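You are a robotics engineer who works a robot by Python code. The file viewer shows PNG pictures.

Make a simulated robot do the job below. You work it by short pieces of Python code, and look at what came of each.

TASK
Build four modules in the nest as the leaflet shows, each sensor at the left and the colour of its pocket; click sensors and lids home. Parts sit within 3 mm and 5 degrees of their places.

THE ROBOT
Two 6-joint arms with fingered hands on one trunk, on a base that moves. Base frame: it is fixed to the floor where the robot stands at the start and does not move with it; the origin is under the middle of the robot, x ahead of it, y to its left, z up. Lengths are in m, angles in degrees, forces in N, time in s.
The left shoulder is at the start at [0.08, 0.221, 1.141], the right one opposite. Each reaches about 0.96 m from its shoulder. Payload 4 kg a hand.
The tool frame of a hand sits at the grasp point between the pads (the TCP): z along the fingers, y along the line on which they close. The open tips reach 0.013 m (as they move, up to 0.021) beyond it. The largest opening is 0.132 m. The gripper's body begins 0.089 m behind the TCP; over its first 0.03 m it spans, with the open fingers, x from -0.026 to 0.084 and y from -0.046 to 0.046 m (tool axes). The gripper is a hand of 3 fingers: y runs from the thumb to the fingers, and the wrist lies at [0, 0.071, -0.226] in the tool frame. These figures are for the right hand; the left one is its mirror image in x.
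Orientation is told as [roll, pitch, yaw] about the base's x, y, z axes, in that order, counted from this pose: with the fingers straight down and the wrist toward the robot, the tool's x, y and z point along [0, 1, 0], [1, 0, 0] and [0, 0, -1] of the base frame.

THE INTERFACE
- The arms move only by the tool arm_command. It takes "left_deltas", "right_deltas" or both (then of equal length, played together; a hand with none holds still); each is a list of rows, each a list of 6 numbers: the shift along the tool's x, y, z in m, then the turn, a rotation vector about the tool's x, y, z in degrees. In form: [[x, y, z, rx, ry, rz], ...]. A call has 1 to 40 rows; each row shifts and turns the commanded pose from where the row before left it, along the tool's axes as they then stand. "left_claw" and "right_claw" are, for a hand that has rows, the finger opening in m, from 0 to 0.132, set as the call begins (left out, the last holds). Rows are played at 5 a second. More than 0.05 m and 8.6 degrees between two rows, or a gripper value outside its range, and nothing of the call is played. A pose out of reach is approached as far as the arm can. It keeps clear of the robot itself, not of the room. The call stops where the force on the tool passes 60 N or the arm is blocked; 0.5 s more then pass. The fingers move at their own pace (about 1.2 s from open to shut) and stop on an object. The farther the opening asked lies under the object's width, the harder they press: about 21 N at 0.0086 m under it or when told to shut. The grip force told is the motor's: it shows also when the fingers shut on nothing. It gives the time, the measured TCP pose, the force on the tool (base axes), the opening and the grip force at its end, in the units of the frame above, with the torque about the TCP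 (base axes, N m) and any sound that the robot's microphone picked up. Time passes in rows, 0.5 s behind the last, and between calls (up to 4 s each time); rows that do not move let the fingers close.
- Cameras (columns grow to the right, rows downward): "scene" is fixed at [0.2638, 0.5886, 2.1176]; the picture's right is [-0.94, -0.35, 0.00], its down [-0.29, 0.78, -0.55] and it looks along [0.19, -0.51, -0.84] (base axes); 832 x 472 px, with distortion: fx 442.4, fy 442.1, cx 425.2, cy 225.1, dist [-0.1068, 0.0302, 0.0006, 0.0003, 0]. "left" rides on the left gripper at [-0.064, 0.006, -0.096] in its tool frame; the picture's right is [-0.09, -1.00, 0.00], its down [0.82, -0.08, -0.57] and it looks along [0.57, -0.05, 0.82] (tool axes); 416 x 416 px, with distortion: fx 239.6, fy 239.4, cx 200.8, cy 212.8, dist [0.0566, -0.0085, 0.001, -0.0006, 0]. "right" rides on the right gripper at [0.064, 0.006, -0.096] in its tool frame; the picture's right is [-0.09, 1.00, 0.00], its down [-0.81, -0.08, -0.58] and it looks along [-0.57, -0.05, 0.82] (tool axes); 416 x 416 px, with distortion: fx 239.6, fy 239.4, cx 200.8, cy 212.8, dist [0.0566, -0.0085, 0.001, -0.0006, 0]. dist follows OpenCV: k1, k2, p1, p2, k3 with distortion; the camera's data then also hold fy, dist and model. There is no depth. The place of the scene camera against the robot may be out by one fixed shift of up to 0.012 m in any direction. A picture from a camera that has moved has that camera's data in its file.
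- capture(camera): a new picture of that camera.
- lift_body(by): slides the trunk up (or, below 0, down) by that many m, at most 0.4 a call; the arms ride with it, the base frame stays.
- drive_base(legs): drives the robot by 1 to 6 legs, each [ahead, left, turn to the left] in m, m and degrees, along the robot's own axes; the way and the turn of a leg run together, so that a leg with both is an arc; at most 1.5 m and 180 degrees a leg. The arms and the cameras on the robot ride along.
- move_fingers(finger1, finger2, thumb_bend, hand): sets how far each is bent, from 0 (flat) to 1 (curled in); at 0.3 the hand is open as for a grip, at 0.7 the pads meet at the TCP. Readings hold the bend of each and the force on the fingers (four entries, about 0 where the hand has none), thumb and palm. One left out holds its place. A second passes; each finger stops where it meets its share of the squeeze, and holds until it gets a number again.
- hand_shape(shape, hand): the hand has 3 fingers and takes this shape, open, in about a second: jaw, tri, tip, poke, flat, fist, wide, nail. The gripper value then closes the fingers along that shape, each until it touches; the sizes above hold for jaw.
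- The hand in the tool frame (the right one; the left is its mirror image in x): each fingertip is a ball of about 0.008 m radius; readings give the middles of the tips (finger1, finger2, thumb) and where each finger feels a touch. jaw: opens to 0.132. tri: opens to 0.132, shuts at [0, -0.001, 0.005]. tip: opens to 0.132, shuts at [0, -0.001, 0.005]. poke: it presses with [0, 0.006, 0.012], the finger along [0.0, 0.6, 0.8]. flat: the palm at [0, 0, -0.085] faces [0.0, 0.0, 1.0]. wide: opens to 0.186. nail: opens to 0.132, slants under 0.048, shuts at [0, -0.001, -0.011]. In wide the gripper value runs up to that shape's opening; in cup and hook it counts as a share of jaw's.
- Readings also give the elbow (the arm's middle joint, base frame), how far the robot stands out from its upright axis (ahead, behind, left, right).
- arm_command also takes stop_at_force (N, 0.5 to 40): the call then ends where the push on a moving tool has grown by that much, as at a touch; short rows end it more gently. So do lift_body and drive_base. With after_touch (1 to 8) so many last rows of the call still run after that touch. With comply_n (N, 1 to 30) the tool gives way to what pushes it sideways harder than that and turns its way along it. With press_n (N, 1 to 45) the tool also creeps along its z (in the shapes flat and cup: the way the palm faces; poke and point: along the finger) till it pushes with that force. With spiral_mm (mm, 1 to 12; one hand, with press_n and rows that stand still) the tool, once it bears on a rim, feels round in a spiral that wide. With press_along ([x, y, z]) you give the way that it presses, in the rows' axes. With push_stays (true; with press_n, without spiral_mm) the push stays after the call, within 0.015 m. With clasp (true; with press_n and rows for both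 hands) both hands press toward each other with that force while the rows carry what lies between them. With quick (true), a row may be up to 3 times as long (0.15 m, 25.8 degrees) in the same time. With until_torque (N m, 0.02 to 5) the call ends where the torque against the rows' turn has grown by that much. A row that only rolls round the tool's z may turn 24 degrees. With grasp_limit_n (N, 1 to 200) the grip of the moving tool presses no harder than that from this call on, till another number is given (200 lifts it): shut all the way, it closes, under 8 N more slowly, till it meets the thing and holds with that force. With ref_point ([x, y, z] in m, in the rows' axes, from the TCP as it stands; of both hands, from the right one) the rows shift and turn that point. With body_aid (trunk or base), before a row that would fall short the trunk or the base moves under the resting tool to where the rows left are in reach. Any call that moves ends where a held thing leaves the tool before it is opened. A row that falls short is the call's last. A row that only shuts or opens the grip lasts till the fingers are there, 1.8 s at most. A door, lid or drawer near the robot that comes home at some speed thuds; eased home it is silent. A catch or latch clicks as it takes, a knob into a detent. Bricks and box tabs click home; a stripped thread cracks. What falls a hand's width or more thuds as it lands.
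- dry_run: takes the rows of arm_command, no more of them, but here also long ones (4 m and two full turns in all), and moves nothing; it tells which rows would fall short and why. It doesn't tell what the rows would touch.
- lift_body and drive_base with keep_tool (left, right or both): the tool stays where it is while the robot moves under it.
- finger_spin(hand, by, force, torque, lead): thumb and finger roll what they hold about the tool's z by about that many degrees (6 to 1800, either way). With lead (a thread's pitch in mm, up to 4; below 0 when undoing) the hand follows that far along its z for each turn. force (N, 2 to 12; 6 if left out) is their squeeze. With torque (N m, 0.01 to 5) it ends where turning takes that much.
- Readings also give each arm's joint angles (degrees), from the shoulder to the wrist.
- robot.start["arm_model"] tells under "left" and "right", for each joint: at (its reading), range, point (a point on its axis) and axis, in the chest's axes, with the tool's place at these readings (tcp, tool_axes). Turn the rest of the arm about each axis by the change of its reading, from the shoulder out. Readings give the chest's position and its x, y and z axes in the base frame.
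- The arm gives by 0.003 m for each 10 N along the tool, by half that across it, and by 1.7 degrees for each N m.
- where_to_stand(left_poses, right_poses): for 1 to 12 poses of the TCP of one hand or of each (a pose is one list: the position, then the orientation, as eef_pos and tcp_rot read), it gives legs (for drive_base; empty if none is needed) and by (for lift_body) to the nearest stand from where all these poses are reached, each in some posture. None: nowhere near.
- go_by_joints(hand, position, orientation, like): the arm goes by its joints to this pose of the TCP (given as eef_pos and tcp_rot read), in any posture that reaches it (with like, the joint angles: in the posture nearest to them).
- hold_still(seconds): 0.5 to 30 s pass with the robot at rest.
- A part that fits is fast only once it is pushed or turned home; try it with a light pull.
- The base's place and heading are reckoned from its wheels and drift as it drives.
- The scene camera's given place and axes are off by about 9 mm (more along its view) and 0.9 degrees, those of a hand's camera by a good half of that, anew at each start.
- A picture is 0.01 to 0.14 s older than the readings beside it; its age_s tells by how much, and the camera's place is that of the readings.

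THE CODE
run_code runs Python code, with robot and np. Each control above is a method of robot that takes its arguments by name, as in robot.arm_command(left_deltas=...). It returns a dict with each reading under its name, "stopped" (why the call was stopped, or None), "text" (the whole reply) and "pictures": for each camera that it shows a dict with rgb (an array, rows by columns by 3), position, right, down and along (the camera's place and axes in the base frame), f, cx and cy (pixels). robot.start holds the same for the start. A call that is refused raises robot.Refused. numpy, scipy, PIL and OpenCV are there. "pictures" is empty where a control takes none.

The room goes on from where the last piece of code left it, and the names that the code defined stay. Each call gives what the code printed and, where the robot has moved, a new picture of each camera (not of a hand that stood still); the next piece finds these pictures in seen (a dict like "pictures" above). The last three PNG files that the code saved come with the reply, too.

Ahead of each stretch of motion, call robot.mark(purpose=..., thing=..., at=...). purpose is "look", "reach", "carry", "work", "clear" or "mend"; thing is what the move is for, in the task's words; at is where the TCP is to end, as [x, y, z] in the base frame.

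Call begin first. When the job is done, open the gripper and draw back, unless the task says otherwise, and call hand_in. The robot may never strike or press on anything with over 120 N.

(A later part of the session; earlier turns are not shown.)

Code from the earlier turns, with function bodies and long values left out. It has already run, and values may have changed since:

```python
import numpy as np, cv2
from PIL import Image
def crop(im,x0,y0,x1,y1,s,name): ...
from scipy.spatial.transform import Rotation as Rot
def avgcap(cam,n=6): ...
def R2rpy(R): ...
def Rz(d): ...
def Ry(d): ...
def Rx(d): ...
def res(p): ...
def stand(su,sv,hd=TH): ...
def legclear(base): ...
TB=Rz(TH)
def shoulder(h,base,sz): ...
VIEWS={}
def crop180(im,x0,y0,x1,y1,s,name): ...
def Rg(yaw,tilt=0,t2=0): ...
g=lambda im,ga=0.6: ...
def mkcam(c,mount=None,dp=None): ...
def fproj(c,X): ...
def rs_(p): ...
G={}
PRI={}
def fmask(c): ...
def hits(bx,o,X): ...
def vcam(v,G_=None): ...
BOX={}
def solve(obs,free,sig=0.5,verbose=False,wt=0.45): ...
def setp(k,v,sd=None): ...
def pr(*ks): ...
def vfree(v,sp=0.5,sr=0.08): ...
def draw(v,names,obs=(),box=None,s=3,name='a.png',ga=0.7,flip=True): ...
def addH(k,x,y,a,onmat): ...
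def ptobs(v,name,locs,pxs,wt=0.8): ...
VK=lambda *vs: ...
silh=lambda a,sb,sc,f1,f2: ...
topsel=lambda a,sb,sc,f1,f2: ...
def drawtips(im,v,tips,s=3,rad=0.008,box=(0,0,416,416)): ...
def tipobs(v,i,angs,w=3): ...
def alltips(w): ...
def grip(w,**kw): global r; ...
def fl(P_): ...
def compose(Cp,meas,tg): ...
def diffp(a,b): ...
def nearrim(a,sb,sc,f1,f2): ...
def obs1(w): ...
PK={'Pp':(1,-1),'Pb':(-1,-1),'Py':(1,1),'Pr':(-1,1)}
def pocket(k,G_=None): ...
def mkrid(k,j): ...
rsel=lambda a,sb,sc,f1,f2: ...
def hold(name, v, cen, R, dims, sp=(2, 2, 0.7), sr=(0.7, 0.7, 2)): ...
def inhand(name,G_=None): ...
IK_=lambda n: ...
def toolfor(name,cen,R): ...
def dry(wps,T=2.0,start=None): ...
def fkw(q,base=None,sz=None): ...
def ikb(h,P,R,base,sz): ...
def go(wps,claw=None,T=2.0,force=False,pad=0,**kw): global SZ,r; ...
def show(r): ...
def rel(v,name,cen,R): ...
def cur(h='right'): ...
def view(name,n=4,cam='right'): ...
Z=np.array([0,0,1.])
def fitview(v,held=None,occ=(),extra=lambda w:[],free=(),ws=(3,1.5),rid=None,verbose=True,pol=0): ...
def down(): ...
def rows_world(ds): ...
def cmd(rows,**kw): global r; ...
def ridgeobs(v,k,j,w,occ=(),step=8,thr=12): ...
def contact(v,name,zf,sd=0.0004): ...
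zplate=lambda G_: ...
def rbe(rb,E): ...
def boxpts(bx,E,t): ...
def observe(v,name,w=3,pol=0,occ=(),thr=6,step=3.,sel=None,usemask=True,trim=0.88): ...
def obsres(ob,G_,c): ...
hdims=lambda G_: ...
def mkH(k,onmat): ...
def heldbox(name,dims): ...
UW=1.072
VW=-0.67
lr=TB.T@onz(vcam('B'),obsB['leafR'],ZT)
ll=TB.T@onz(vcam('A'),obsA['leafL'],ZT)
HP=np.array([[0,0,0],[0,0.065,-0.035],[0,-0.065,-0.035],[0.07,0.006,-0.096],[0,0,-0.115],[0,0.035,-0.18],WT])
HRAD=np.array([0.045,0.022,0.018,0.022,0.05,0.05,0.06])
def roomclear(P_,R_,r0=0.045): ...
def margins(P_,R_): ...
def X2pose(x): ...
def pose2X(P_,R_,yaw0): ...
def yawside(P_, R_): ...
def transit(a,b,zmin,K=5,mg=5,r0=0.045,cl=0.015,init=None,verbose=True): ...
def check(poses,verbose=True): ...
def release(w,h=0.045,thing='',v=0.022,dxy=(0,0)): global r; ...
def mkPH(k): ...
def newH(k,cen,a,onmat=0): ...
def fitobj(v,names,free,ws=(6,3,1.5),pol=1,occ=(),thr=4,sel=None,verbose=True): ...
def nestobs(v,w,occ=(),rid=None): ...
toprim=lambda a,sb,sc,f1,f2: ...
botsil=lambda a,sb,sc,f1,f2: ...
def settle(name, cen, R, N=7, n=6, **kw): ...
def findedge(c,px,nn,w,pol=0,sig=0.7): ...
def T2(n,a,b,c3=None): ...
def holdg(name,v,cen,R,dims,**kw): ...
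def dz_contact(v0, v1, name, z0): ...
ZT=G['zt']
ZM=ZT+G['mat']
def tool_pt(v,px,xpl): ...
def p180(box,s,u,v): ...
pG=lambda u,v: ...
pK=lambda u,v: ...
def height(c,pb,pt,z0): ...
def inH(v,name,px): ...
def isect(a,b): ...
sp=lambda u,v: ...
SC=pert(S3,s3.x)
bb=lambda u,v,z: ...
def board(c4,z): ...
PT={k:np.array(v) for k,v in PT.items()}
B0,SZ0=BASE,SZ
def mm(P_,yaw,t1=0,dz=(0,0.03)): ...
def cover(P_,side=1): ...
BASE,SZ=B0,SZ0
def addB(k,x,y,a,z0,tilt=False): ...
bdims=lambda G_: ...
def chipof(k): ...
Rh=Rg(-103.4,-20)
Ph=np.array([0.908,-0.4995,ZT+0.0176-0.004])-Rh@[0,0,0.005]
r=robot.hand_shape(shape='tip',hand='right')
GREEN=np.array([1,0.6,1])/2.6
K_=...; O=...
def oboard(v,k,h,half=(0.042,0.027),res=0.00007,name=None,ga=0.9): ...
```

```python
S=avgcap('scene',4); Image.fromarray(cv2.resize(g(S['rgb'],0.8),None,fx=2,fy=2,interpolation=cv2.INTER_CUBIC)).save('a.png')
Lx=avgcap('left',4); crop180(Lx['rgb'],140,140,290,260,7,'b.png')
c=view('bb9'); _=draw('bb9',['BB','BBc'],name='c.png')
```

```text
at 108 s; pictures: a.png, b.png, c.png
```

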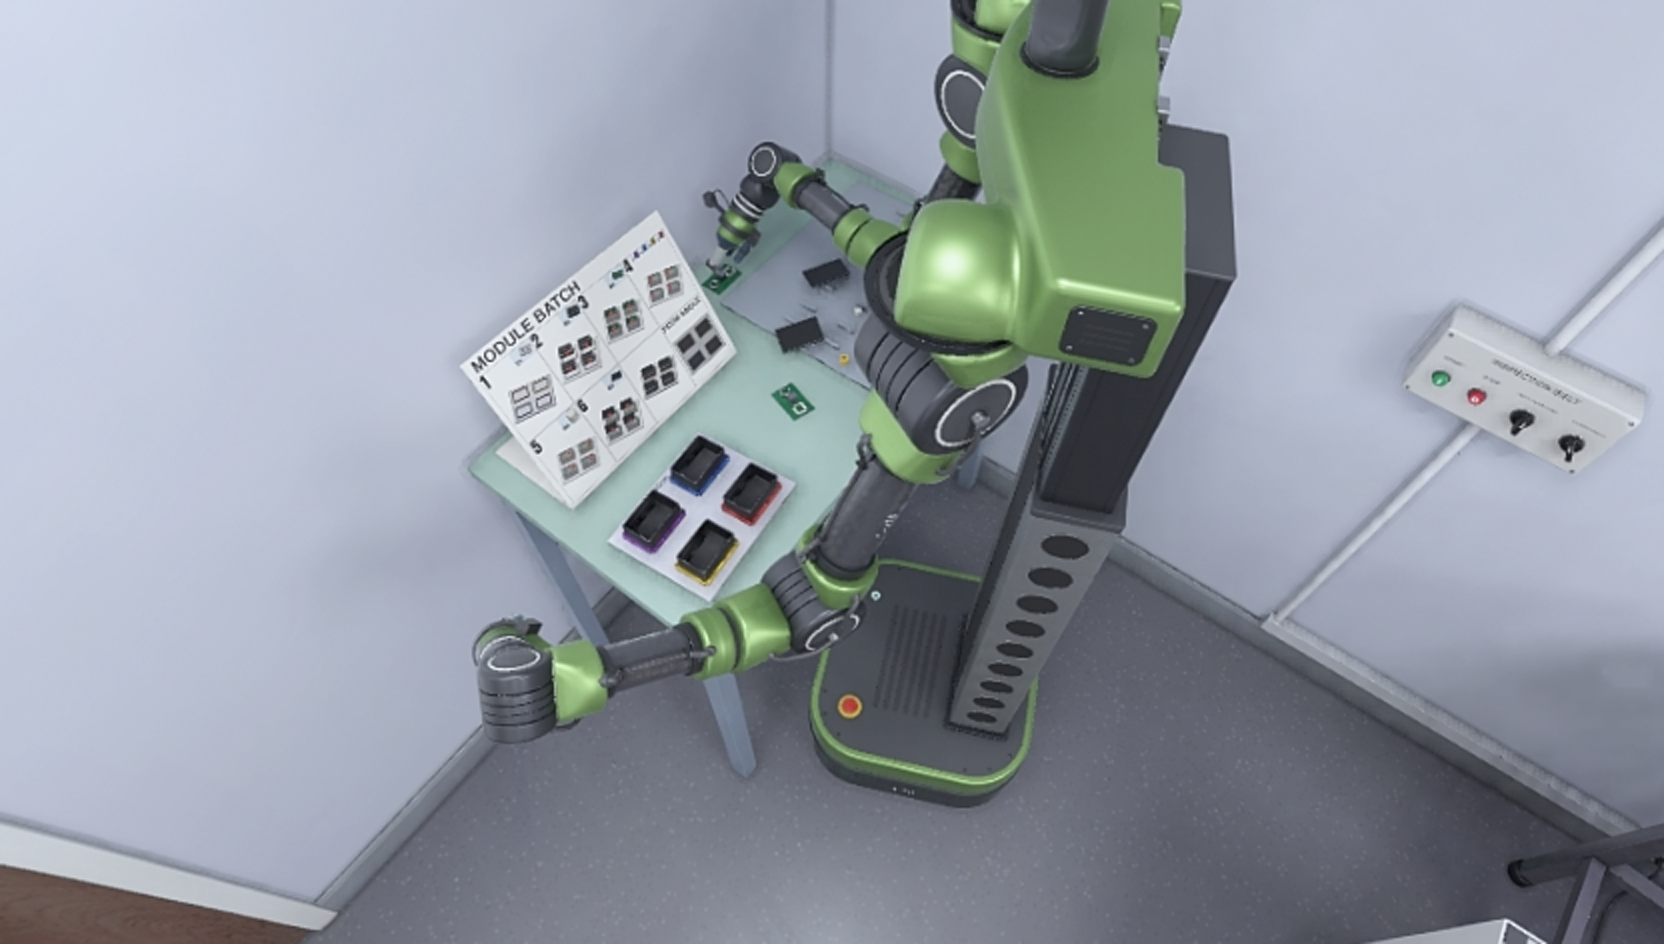

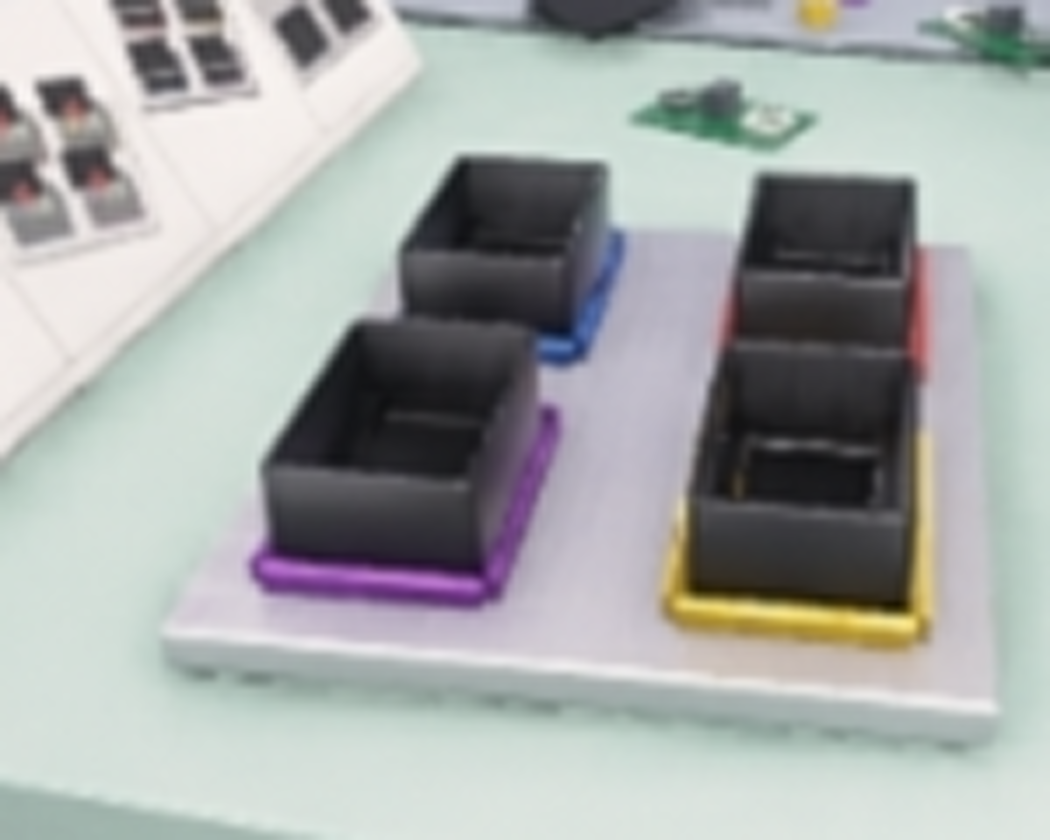

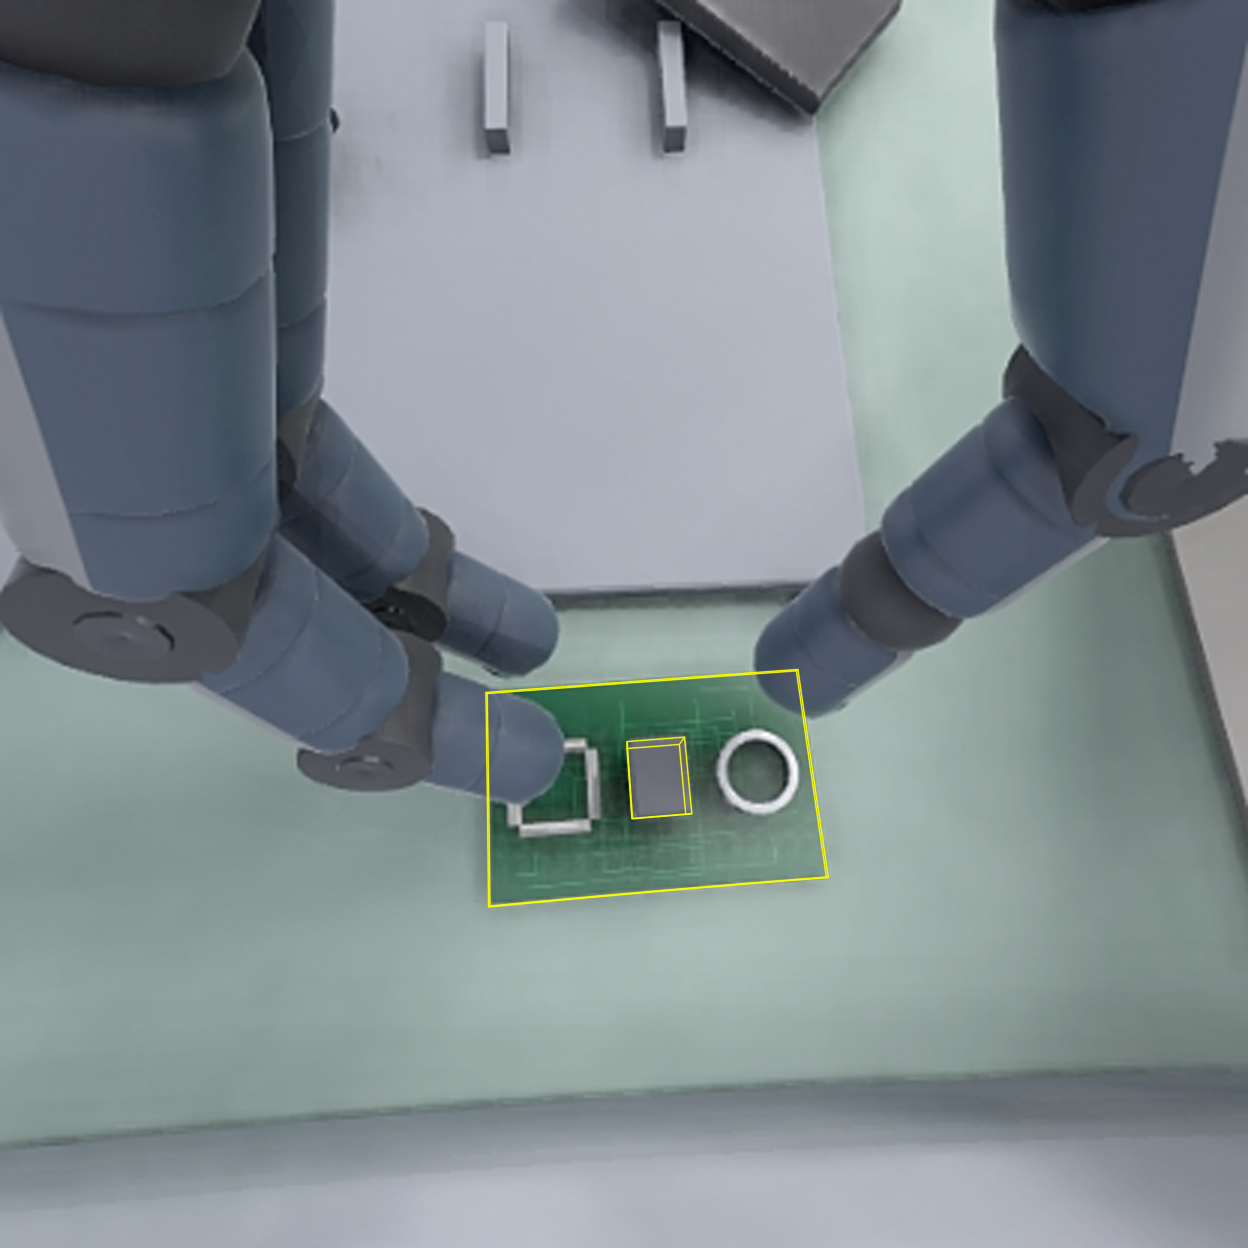

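```python
O=fitobj('bb9',['BB'],['BBx','BBy','BBa'],pol=GREEN)
cb=BOX['BBc'](G,None); print(cb[0],'top',cb[0][2]+cb[2][2])
yawB=G['BBa']+180; RB=Rg(yawB,3)
tipc=np.array([cb[0][0],cb[0][1],cb[0][2]+cb[2][2]-0.0025]); PB=tipc-RB@np.array([0,0,0.0047])
print(PB,margins(PB,RB),roomclear(PB,RB),roomclear(PB,Rg(yawB,0)))
wps=transit(cur(),(PB+Z*0.03,RB),0.935,K=5)
d,qs=dry(wps); print(np.round(qs).astype(int))
```

```text
bb9 BB:28/0.11
BBx=0.9081(0.0004)  BBy=-0.4995(0.0003)  BBa=-103.9699(1.1294)
[ 0.90831302 -0.49844688  0.87039338] top 0.8781455373957381
[ 0.90807432 -0.4983875   0.8803391 ] (array([89.51449531, 46.25065361, 88.23321052, 30.32122879, 69.67877121,
       91.96561875, 34.3515888 ]), array([ 17.48550469,  23.75065361,   0.        ,  58.76678948,
       -40.31073177, -84.67877121, -80.03438125])) -0.004847676269255821 -0.005224581493002409
[[893, -496, 918, -103, -20, 0], [905, -494, 935, -75, -16, -3], [914, -487, 935, -48, -13, -17], [908, -501, 935, -15, -8, -28], [903, -514, 935, 19, 2, -21], [879, -514, 935, 47, 3, -9], [908, -498, 910, 76, 3, 0]]
rows 26 margins [72 34 66  5 73 88 45] max step 8.4 room -0.004 q_end [ 17  23   0  66 -40 -89 -84]
every row is in reach
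right fingertips at the last pose, as now bent (base frame): [[0.903, -0.474, 0.903], [0.926, -0.479, 0.903], [0.903, -0.523, 0.904]]
[[  35   12    0   81   44  -88   67]
 [  35   14    0   79   43  -92   63]
 [  35   17    0   76   42  -98   58]
 [  35   19    0   73   40 -103   53]
 [  33   21    0   72   36 -106   48]
 [  32   21    0   72   32 -108   42]
 [  30   21    0   73   27 -109   36]
 [  29   20    0   74   23 -109   30]
 [  29   20    0   75   19 -110   23]
 [  29   19    0   76   15 -110   14]
 [  29   19    0   77   12 -110    6]
 [  29   18    0   78    8 -109   -2]
 [  30   18    0   77    5 -109  -10]
 [  29   19    0   76    1 -110  -18]
 [  29   20    0   75   -4 -110  -25]
 [  28   21    0   74   -8 -110  -33]
 [  28   21    0   74  -13 -109  -40]
 [  27   22    0   73  -17 -108  -47]
 [  26   22    0   73  -21 -108  -54]
 [  25   22    0   73  -25 -107  -60]
 [  24   21    0   73  -29 -105  -67]
 [  22   22    0   71  -32 -102  -72]
 [  21   22    0   69  -35  -98  -76]
 [  19   23    0   67  -38  -94  -80]
 [  18   23    0   66  -39  -90  -83]
 [  17   23    0   66  -40  -89  -84]]
at 108 s; pictures: scene
```

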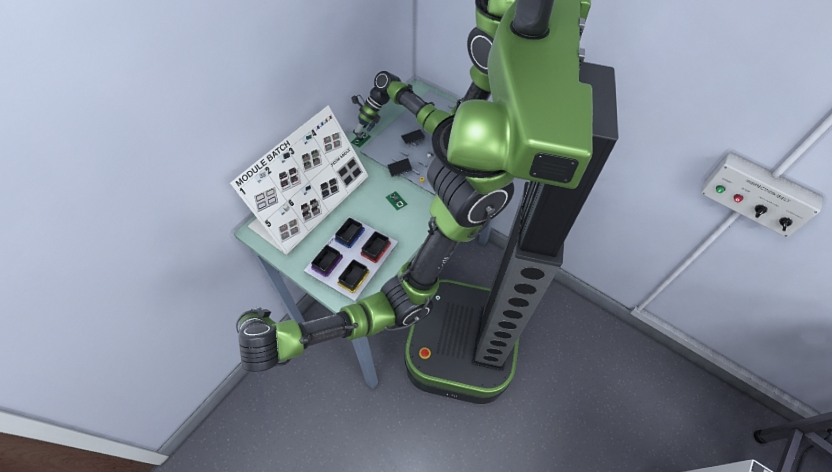

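```python
print(np.round(HP,3),HRAD,UW,VW,lr,ll)
def rc(P_,R_,r0=0.045):
    X=(P_+HP@R_.T)@TB; rad=HRAD.copy(); rad[0]=r0
    d=np.minimum(UW-X[:,0],X[:,1]-VW)-rad
    e=np.array([0.479,0,0.878]); n=np.array([-0.878,0,0.479]); Y=X-np.array([min(lr[0],ll[0]),0,ZT])
    s_=Y@e; dl=np.sqrt(np.maximum(Y@n,0)**2+np.maximum(s_-0.31,0)**2+np.maximum(np.maximum(lr[1]-X[:,1],X[:,1]-ll[1]),0)**2)-rad
    print('wall',np.round(d*1e3).astype(int),'leaf',np.round(dl*1e3).astype(int))
for t1,t2 in [(0,0),(3,0),(3,4),(3,-4)]:
    print(t1,t2); rc(PB,Rg(yawB,t1,t2))
crop(S['rgb'],300,50,440,190,8,'a.png')
```

```text
[[ 0.     0.     0.   ]
 [ 0.     0.047 -0.04 ]
 [ 0.    -0.047 -0.04 ]
 [ 0.066  0.006 -0.1  ]
 [ 0.     0.    -0.115]
 [ 0.     0.035 -0.18 ]
 [ 0.     0.07  -0.226]] [0.045 0.022 0.014 0.02  0.05  0.05  0.06 ] 1.072 -0.67 [ 0.86158067 -0.10706726  0.86256555] [0.85953107 0.31598947 0.86256555]
0 0
wall [ 18  42  47 109  13  14   5] leaf [ 80  56 158 101  75  40  -5]
3 0
wall [ 18  44  49 114  19  23  17] leaf [ 80  56 158 102  75  41  -5]
3 4
wall [ 18  44  49 114  19  23  17] leaf [ 80  54 155  95  67  28 -20]
3 -4
wall [ 18  44  49 114  18  23  16] leaf [ 80  59 161 109  83  53  11]
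at 108 s; pictures: a.png
```

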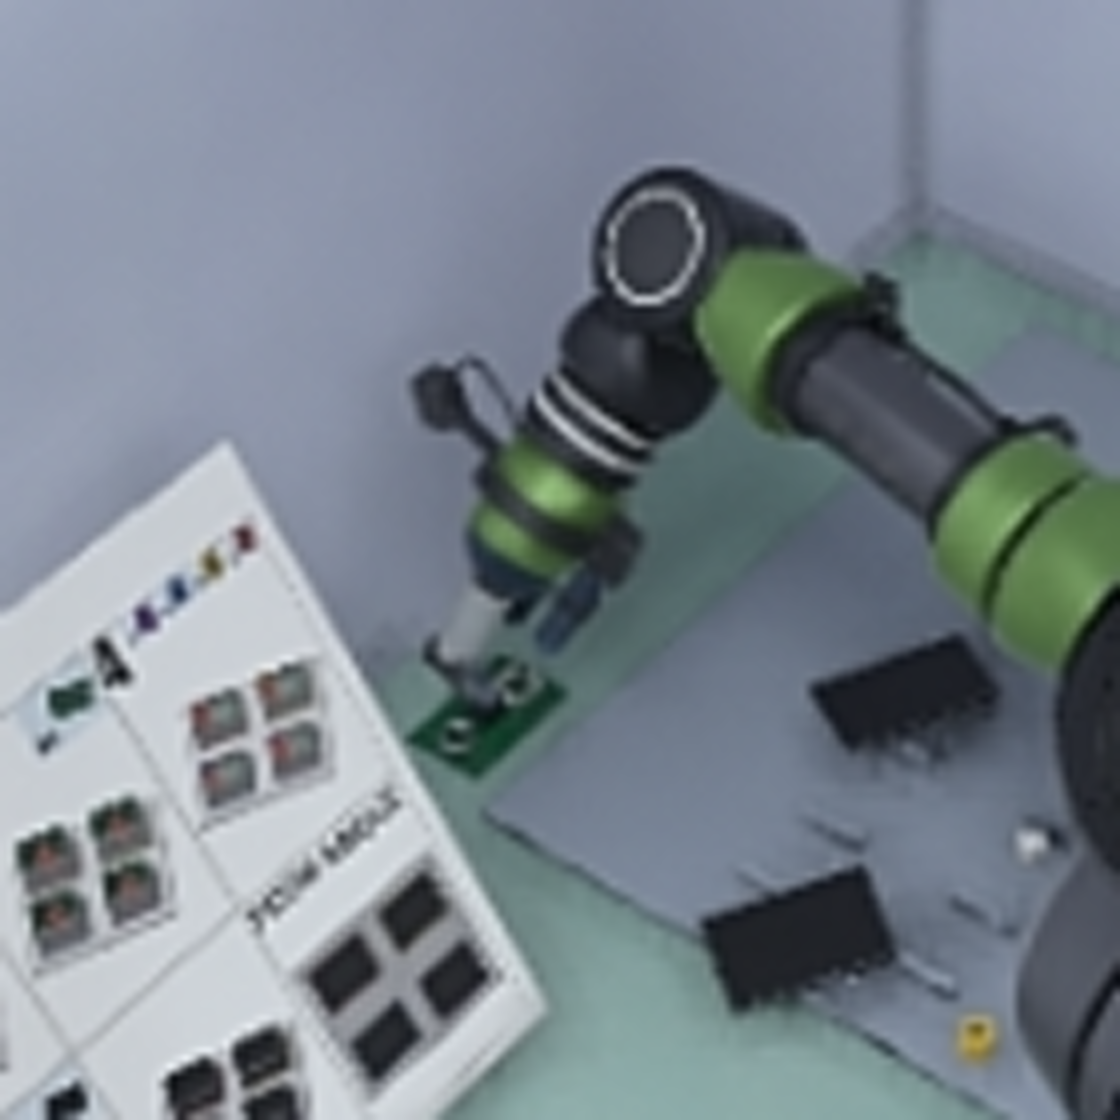

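```python
def fkax(q,base=None,sz=None,h='right'):
    base=base or BASE; sz=sz or SZ; am=robot.start['arm_model'][h]
    Rm=np.eye(3); t=np.zeros(3); out=[]
    for i in range(7):
        p=np.array(am['point'][i]); a=np.array(am['axis'][i])
        out.append((Rm@p+t,Rm@a))
        if np.linalg.norm(a)>0:
            Ri=Rot.from_rotvec(a/np.linalg.norm(a)*np.radians(q[i]-am['at'][i])).as_matrix()
            t=Rm@(p-Ri@p)+t; Rm=Rm@Ri
    out.append((Rm@np.array(am['tcp'])+t,Rm@np.array(am['tool_axes'][2])))
    B=Rz(base[2]); o=np.array([base[0],base[1],sz])+B@np.array([0.0036,0,0])
    return [(B@p+o,B@a) for p,a in out]
J=fkax(r['right_joint angles']); print(np.round(J[-1][0],3),np.round(J[5][0],3),np.round(J[5][1],2))
im=cv2.resize(S['rgb'][50:190,300:440],None,fx=8,fy=8,interpolation=cv2.INTER_CUBIC)
tp=lambda X:tuple(int(a) for a in ((fproj(SC,X)-[300,50]+.5)*8-.5))
W,a6=J[5]
for s in np.arange(-0.06,0.061,0.01): cv2.circle(im,tp(W+a6*s),3 if abs(s)>1e-6 else 6,(255,255,0),-1)
e1=np.cross(a6,Z); e1/=np.linalg.norm(e1); e2=np.cross(a6,e1)
for s in(-0.045,0.045):
    for t in np.linspace(0,6.28,40): cv2.circle(im,tp(W+a6*s+0.033*(np.cos(t)*e1+np.sin(t)*e2)),1,(255,0,0),-1)
for s in np.arange(0,0.36,0.01): cv2.circle(im,tp(TB@(np.array([lr[0],lr[1],ZT])+s*np.array([0.479,0,0.878]))),2 if round(s*100)%5 else 4,(0,0,255),-1)
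Image.fromarray(im).save('a.png')
J2=fkax(margins(PB,RB)[1]); print('grasp wrist (table)',np.round(J2[5][0]@TB,3),np.round(J2[5][1]@TB,2),np.round(J2[4][1]@TB,2))
```

```text
[ 0.892 -0.495  0.92 ] [ 0.799 -0.547  1.132] [-0.31 -0.65 -0.69]
grasp wrist (table) [ 0.997 -0.162  1.107] [ 0.16 -0.75  0.64] [ 0.99  0.1  -0.13]
at 108 s; pictures: a.png
```

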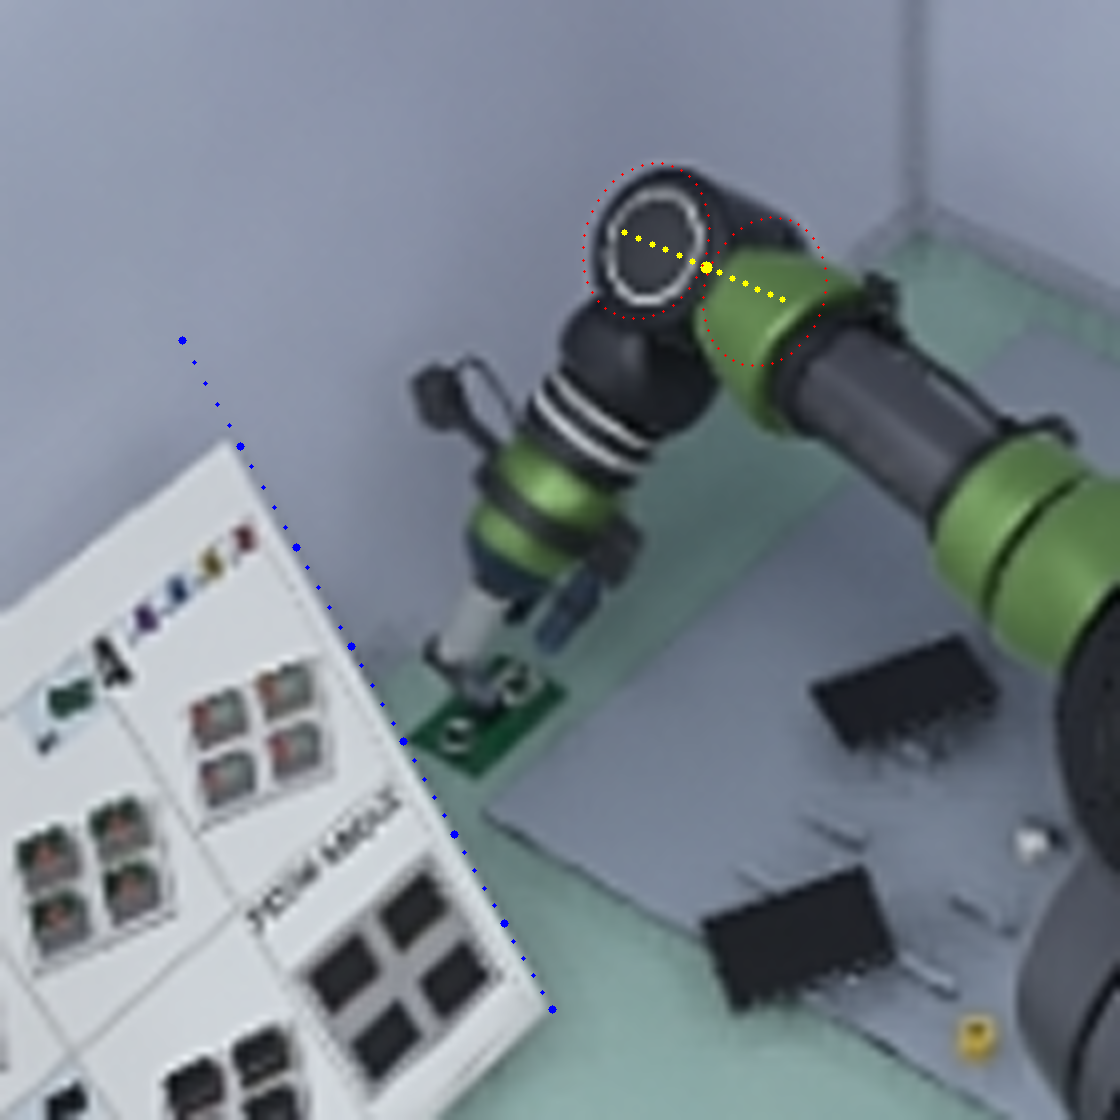

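```python
HRAD[-1]=0.054
yawB=76.4; RB=Rg(yawB,1,-3)
cb=BOX['BBc'](G,None); tipc=np.array([cb[0][0],cb[0][1],cb[0][2]+cb[2][2]-0.0028]); PB=tipc-RB@np.array([0,0,0.0047])
hov=PB+Z*0.028
wps=transit(cur(),(hov,RB),0.925,K=5,cl=0.016)
d,qs=dry(wps)
robot.mark(purpose='mend',thing='board (turn the hand so its camera is clear of the wall)',at=fl(hov))
go(wps,claw=0.027,pad=1)
c=view('bb10'); O=fitobj('bb10',['BB'],['BBx','BBy','BBa'],pol=GREEN); _=draw('bb10',['BB','BBc'],O,name='a.png'); print(r['right_fingertips'])
```

```text
[[893, -496, 918, -103, -20, 0], [907, -505, 928, -63, -18, -13], [907, -500, 926, -26, -18, -25], [908, -485, 925, 6, -15, -27], [904, -467, 925, 30, -4, -21], [895, -470, 925, 52, 2, -10], [908, -499, 908, 76, 1, -3]]
rows 25 margins [72 34 66  5 73 86 42] max step 8.5 room 0.013 q_end [ 19  24   0  64 -37 -89 -86]
every row is in reach
right fingertips at the last pose, as now bent (base frame): [[0.903, -0.474, 0.902], [0.926, -0.478, 0.902], [0.903, -0.523, 0.901]]
rows 25 margins [72 34 66  5 73 86 42] max step 8.5 room 0.013 q_end [ 19  24   0  64 -37 -89 -86]
t 113.1 stopped None | P [0.91, -0.4978, 0.9074] rpy [-0.9, -3.2, 76.1] F [-0.7, 0.2, -0.5] M [0.03, 0.01, -0.01] open 0.0271 grip 0.0 ff [0.0, 0.0, 0.0, 0.1, 0.1, 0.1]
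   err mm/deg [ 1.8  0.9 -0.6] [ 0.22  0.05 -0.35]
bb10 BB:5/0.04
BBx=0.9081(0.0097)  BBy=-0.4991(0.0023)  BBa=-103.2466(4.2516)
[[0.012, 0.0208, 0.0053], [-0.0124, 0.0206, 0.005], [0.0003, -0.0232, 0.0047]]
at 113 s; pictures: scene, right, a.png
```

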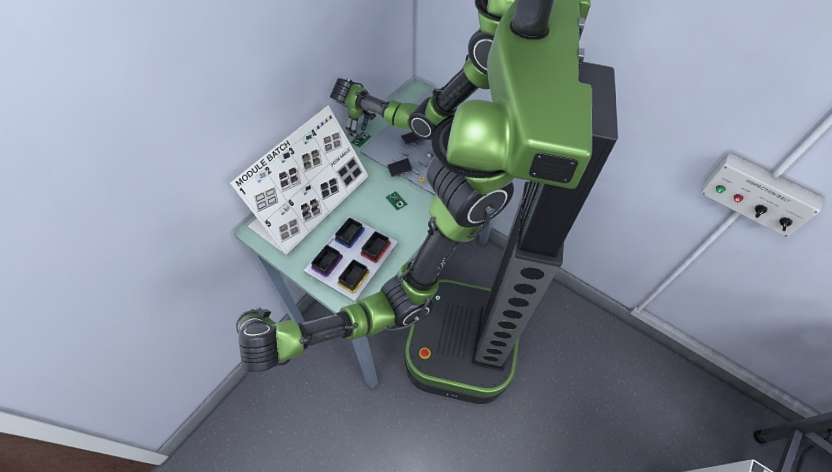

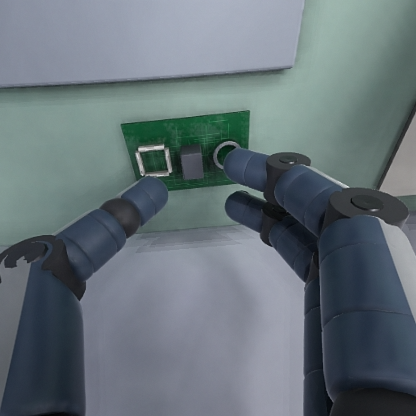

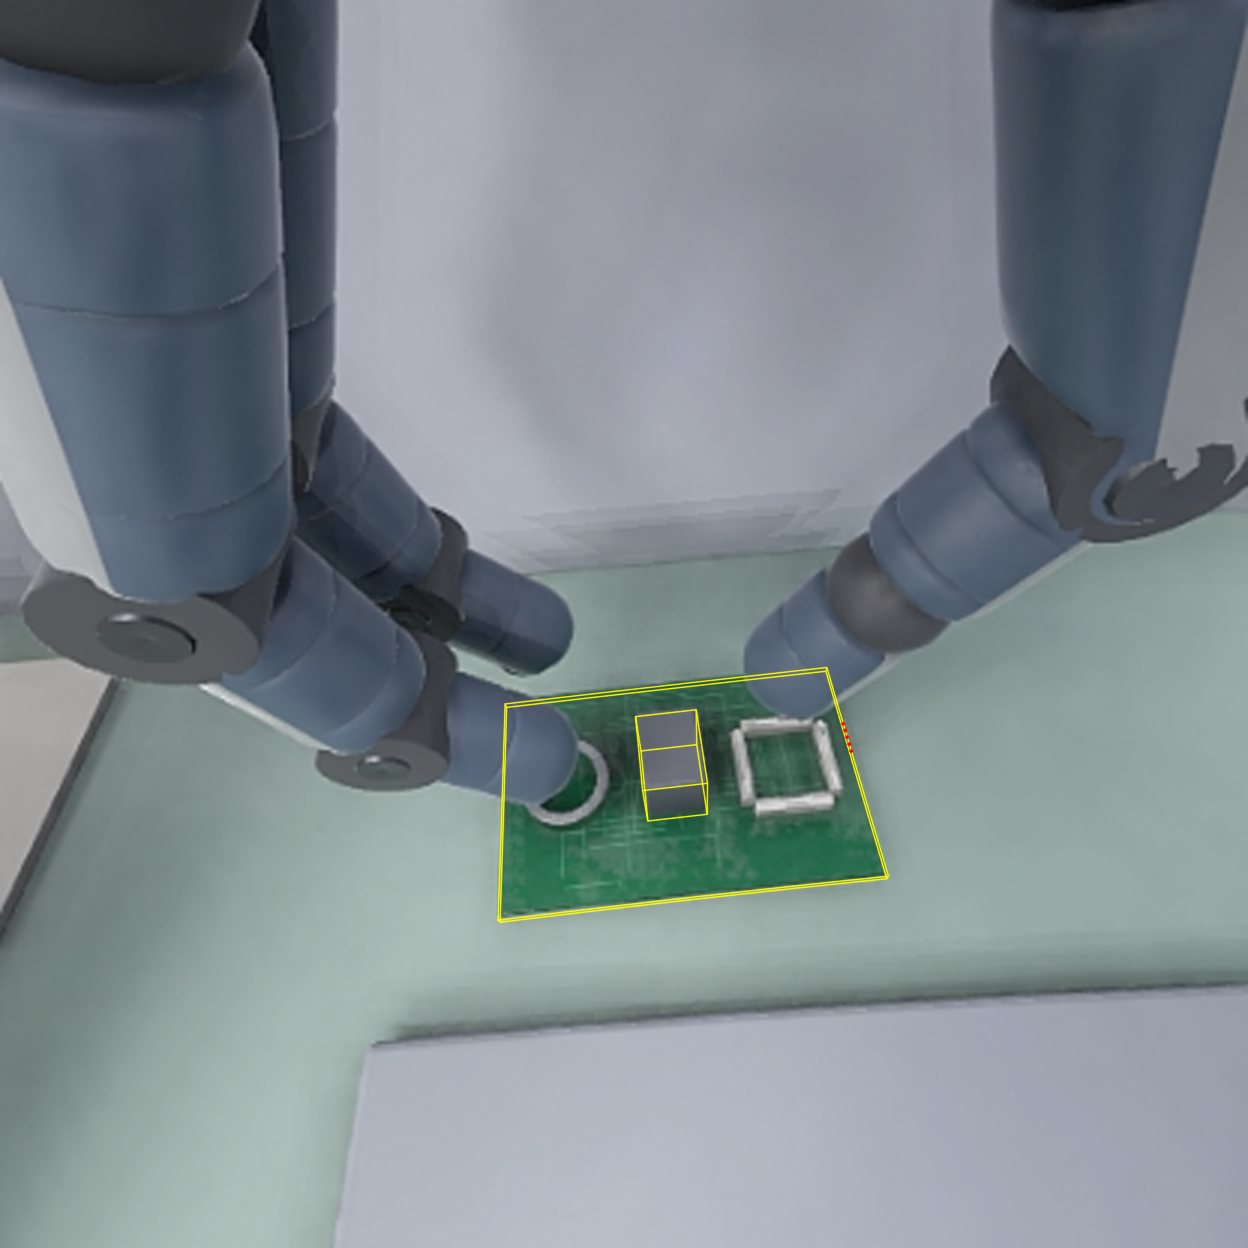

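```python
print(GREEN)
_=draw('bb10',[],box=(110,100,260,200),s=9,name='a.png',ga=0.8)
```

```text
[0.38461538 0.23076923 0.38461538]
at 113 s; pictures: a.png
```

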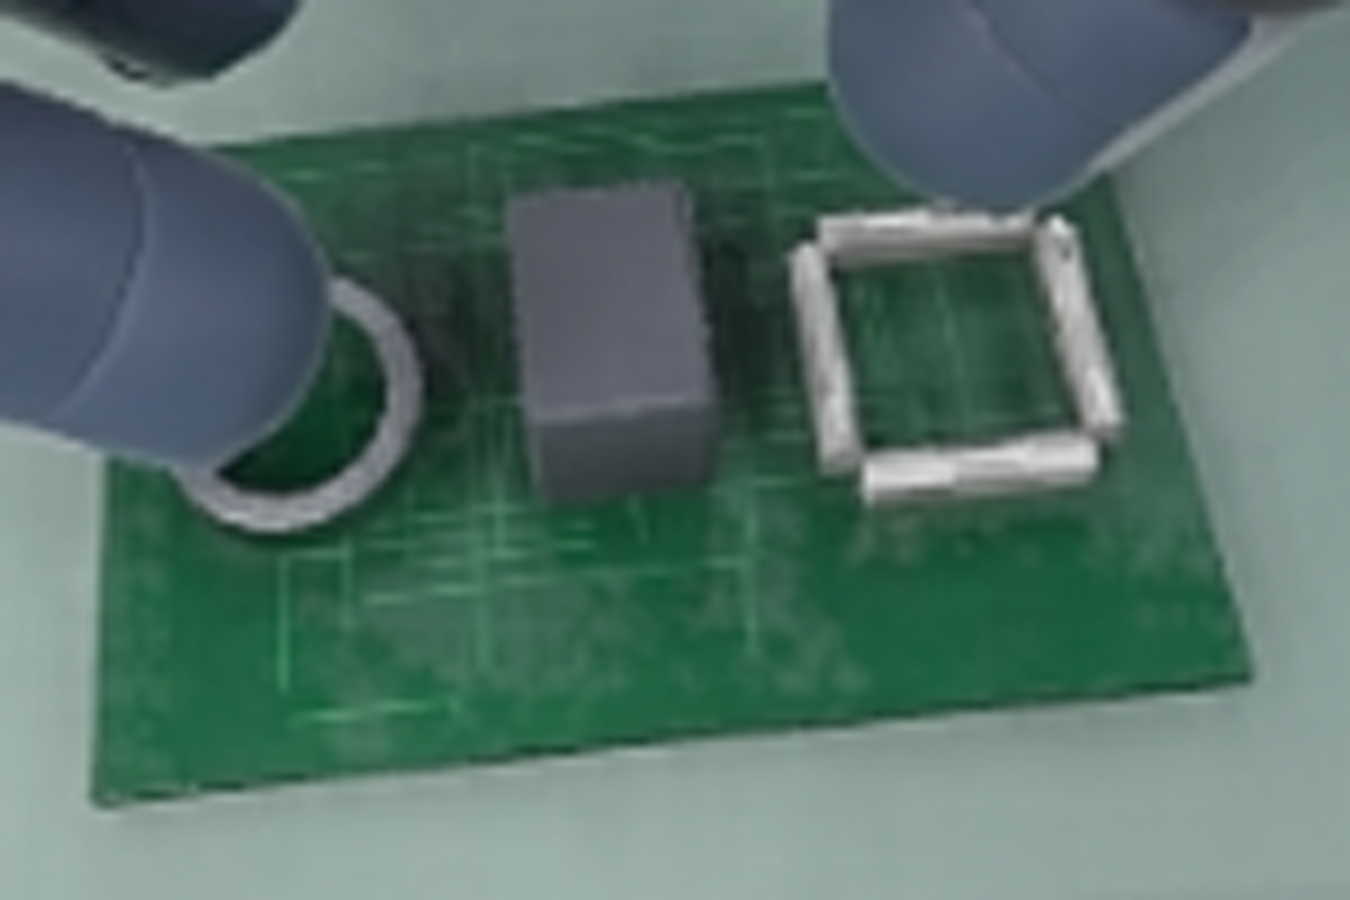

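```python
def fmask(c):
    if 'mask' in c: return c['mask']
    im=cv2.GaussianBlur(c['rgb'],(0,0),1).astype(int); R_,G_,B__=im[...,0],im[...,1],im[...,2]
    m=((B__-R_>11)&(B__<150)&(B__-R_<65)&(G_>R_+3)&(R_<0.8*B__)&(B__>G_+4)).astype(np.uint8)
    m=cv2.morphologyEx(m,cv2.MORPH_OPEN,np.ones((5,5),np.uint8))
    m=cv2.morphologyEx(m,cv2.MORPH_CLOSE,cv2.getStructuringElement(cv2.MORPH_ELLIPSE,(15,15)))
    n,lab=cv2.connectedComponents(m); keep=np.zeros_like(m)
    for i in range(1,n):
        if (lab==i).sum()>1200: keep|=(lab==i).astype(np.uint8)
    c['mask']=cv2.dilate(keep,cv2.getStructuringElement(cv2.MORPH_ELLIPSE,(9,9))); return c['mask']
for v in ['Q1','bb9','bb10']: VIEWS[v].pop('mask',None)
print(PRI['cL'],PRI['cH'],PRI['co'],PRI['bL'],PRI['BBz'])
CHIP=np.array([-0.6,1.2,-0.6])
setp('BBa',-103.3,5)
for w in (3,1.5):
    O=[observe(v,'BB',w,GREEN,sel=silh,trim=.85,thr=4) for v in ['bb9','bb10']]+[observe(v,'BBc',w,CHIP,sel=lambda a,sb,sc,f1,f2:f1!=f2,trim=.7,thr=2,step=2) for v in ['bb9','bb10']]
    fr=['BBx','BBy','BBa','bL','bW','cL','cW','cH','co','BBz']+vfree('bb9')
    solve(O,fr,verbose=True)
pr(*fr)
a=draw('bb10',['BB','BBc'],O,box=(110,100,260,200),s=7,name=None,ga=0.8); b=draw('bb9',['BB','BBc'],O,box=(120,100,270,200),s=7,name=None,ga=0.8)
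Image.fromarray(np.vstack([a,b])).save('a.png')
```

```text
(0.0115, 0.001) (0.016, 0.001) (0.0, 0.001) (0.074, 0.001) (0.8610412161969963, 0.0005)
bb10 BB:92/0.08 BBc:48/0.16
bb9 BB:90/0.10 BBc:43/0.16
bb10 BB:90/0.09 BBc:48/0.18
bb9 BB:90/0.10 BBc:46/0.16
BBx=0.9087(0.0002)  BBy=-0.4992(0.0001)  BBa=-103.6628(0.1992)  bL=0.0732(0.0003)  bW=0.0461(0.0002)  cL=0.0121(0.0002)  cW=0.0158(0.0003)  cH=0.0155(0.0005)  co=-0.0010(0.0001)  BBz=0.8612(0.0004)  bb9_d0=0.0007(0.0788)  bb9_d1=-0.0106(0.0786)  bb9_d2=0.0024(0.0784)  bb9_d3=0.4834(0.2297)  bb9_d4=0.1189(0.1731)  bb9_d5=0.2071(0.4020)
at 113 s; pictures: a.png
```

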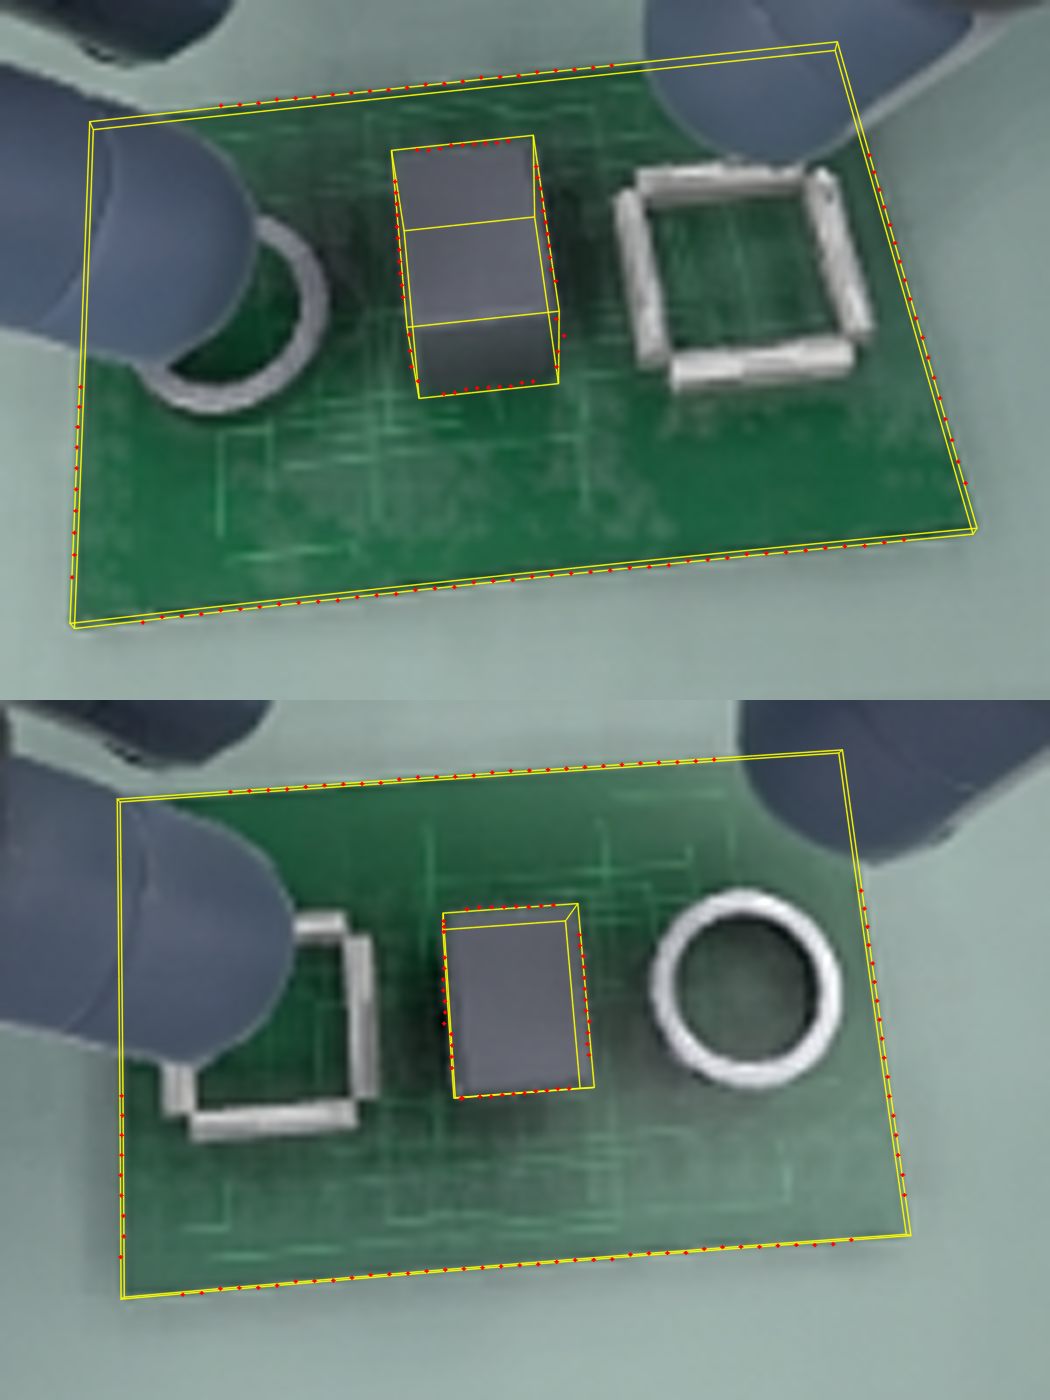

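```python
def chipgrasp(k,flip,t1=0,t2=0,dep=0.003):
    cb=BOX[k+'c'](G,None); Rb=cb[1]
    # hand orientation relative to the board: flip -> thumb toward the square socket
    R_=Rb@Rg(180 if flip else 0,t1,t2)
    tipc=cb[0]+Rb[:,2]*(cb[2][2]-dep); return tipc-R_@np.array([0,-0.0007,0.005]),R_
PB,RB=chipgrasp('BB',True,1,-3); print(PB,R2rpy(RB),cur()[0])
robot.mark(purpose='reach',thing='board (by its chip)',at=fl(PB))
go([(PB+Z*0.012,RB,0.012),(PB,RB,0.008)],T=1,pad=1)
c=view('bb11'); O=fitobj('bb11',['BB'],vfree('bb11'),pol=GREEN,ws=(3,1.5)); print(cur()[0]-PB,r['right_fingertips']); _=draw('bb11',['BB','BBc'],O,box=(90,100,290,260),s=6,name='a.png')
```

```text
[ 0.90892074 -0.49784154  0.88025604] [-1.00137207 -2.99954267 76.3896525 ] [ 0.90975423 -0.49727484  0.90805715]
rows 4 margins [88 47 85 27 70 87 32] max step 2.1 room 0.012 q_end [ 19  25   0  57 -37 -85 -83]
t 114.2 stopped None | P [0.9078, -0.4995, 0.8799] rpy [-1.1, -2.8, 76.2] F [0.3, 0.8, 4.0] M [0.08, -0.02, 0.02] open 0.0272 grip 0.1 ff [2.0, 2.2, 0.0, 0.0, 0.1, 0.1]
   err mm/deg [-1.1 -1.7 -0.4] [-0.22 -0.05 -0.19]
bb11 BB:83/0.09
bb11_d0=0.0113(0.0792)  bb11_d1=-0.0066(0.0791)  bb11_d2=-0.0156(0.0767)  bb11_d3=0.0837(0.1315)  bb11_d4=0.6764(0.1582)  bb11_d5=0.2605(0.2787)
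[-0.00110751 -0.00015472  0.00053171] [[0.012, 0.0208, 0.0053], [-0.0124, 0.0206, 0.005], [0.0003, -0.0232, 0.0047]]
at 114 s; pictures: scene, right, a.png
```

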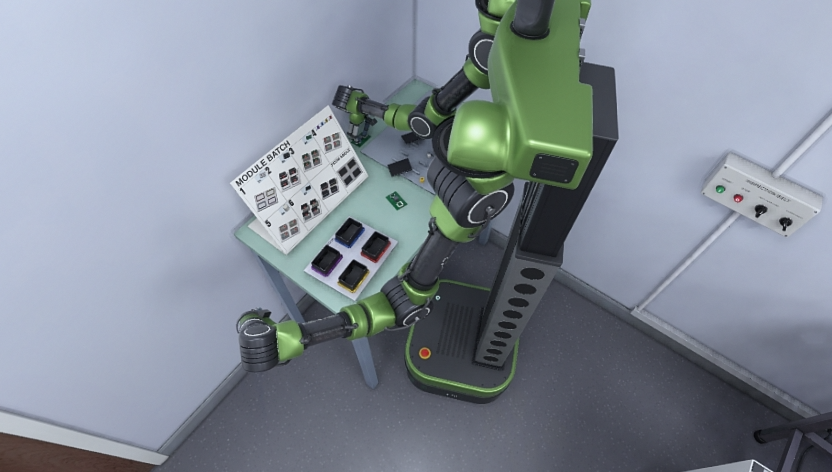

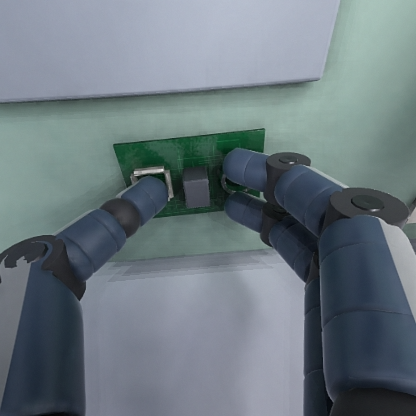

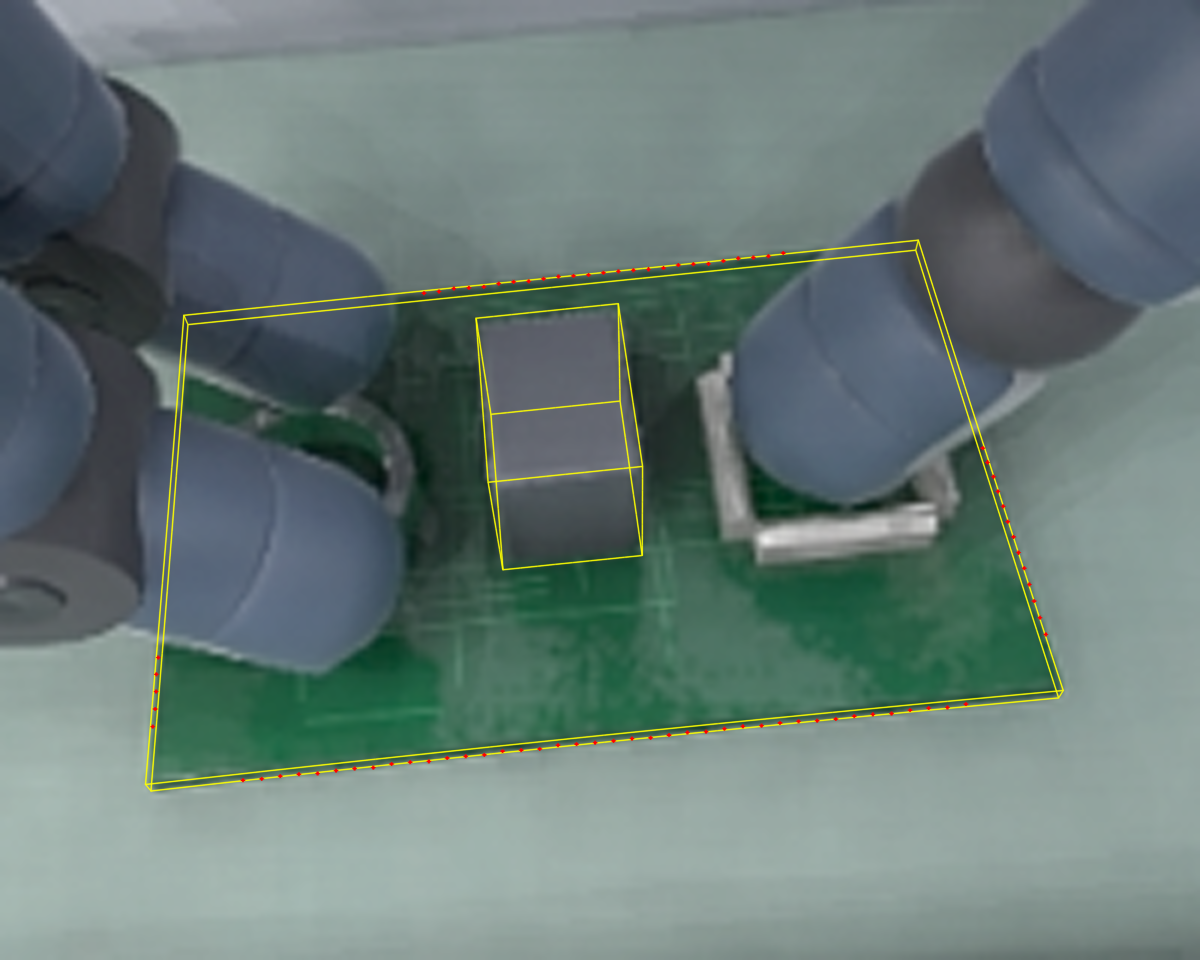

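```python
d=PB-cur()[0]; d[2]=0
cmd(rows_world([d])+[[0.]*6]*2,right_claw=0.0,grasp_limit_n=10); print(r['right_fingertips'],r['right_bend'])
c=view('bb12'); _=draw('bb12',['BB','BBc'],box=(90,100,290,260),s=6,name='a.png')
```

```text
t 115.4 stopped None | P [0.9093, -0.499, 0.8787] rpy [-1.2, -2.7, 76.1] F [0.0, 0.1, 3.2] M [-0.03, -0.01, 0.01] open 0.0122 grip 0.5 ff [0.5, 0.7, 0.1, 0.0, 2.8, 0.0]
[[0.0116, 0.0101, 0.0064], [-0.0124, 0.013, 0.0052], [-0.0003, -0.0173, 0.0036]] [0.68, 0.67, 0.65]
at 115 s; pictures: scene, right, a.png
```

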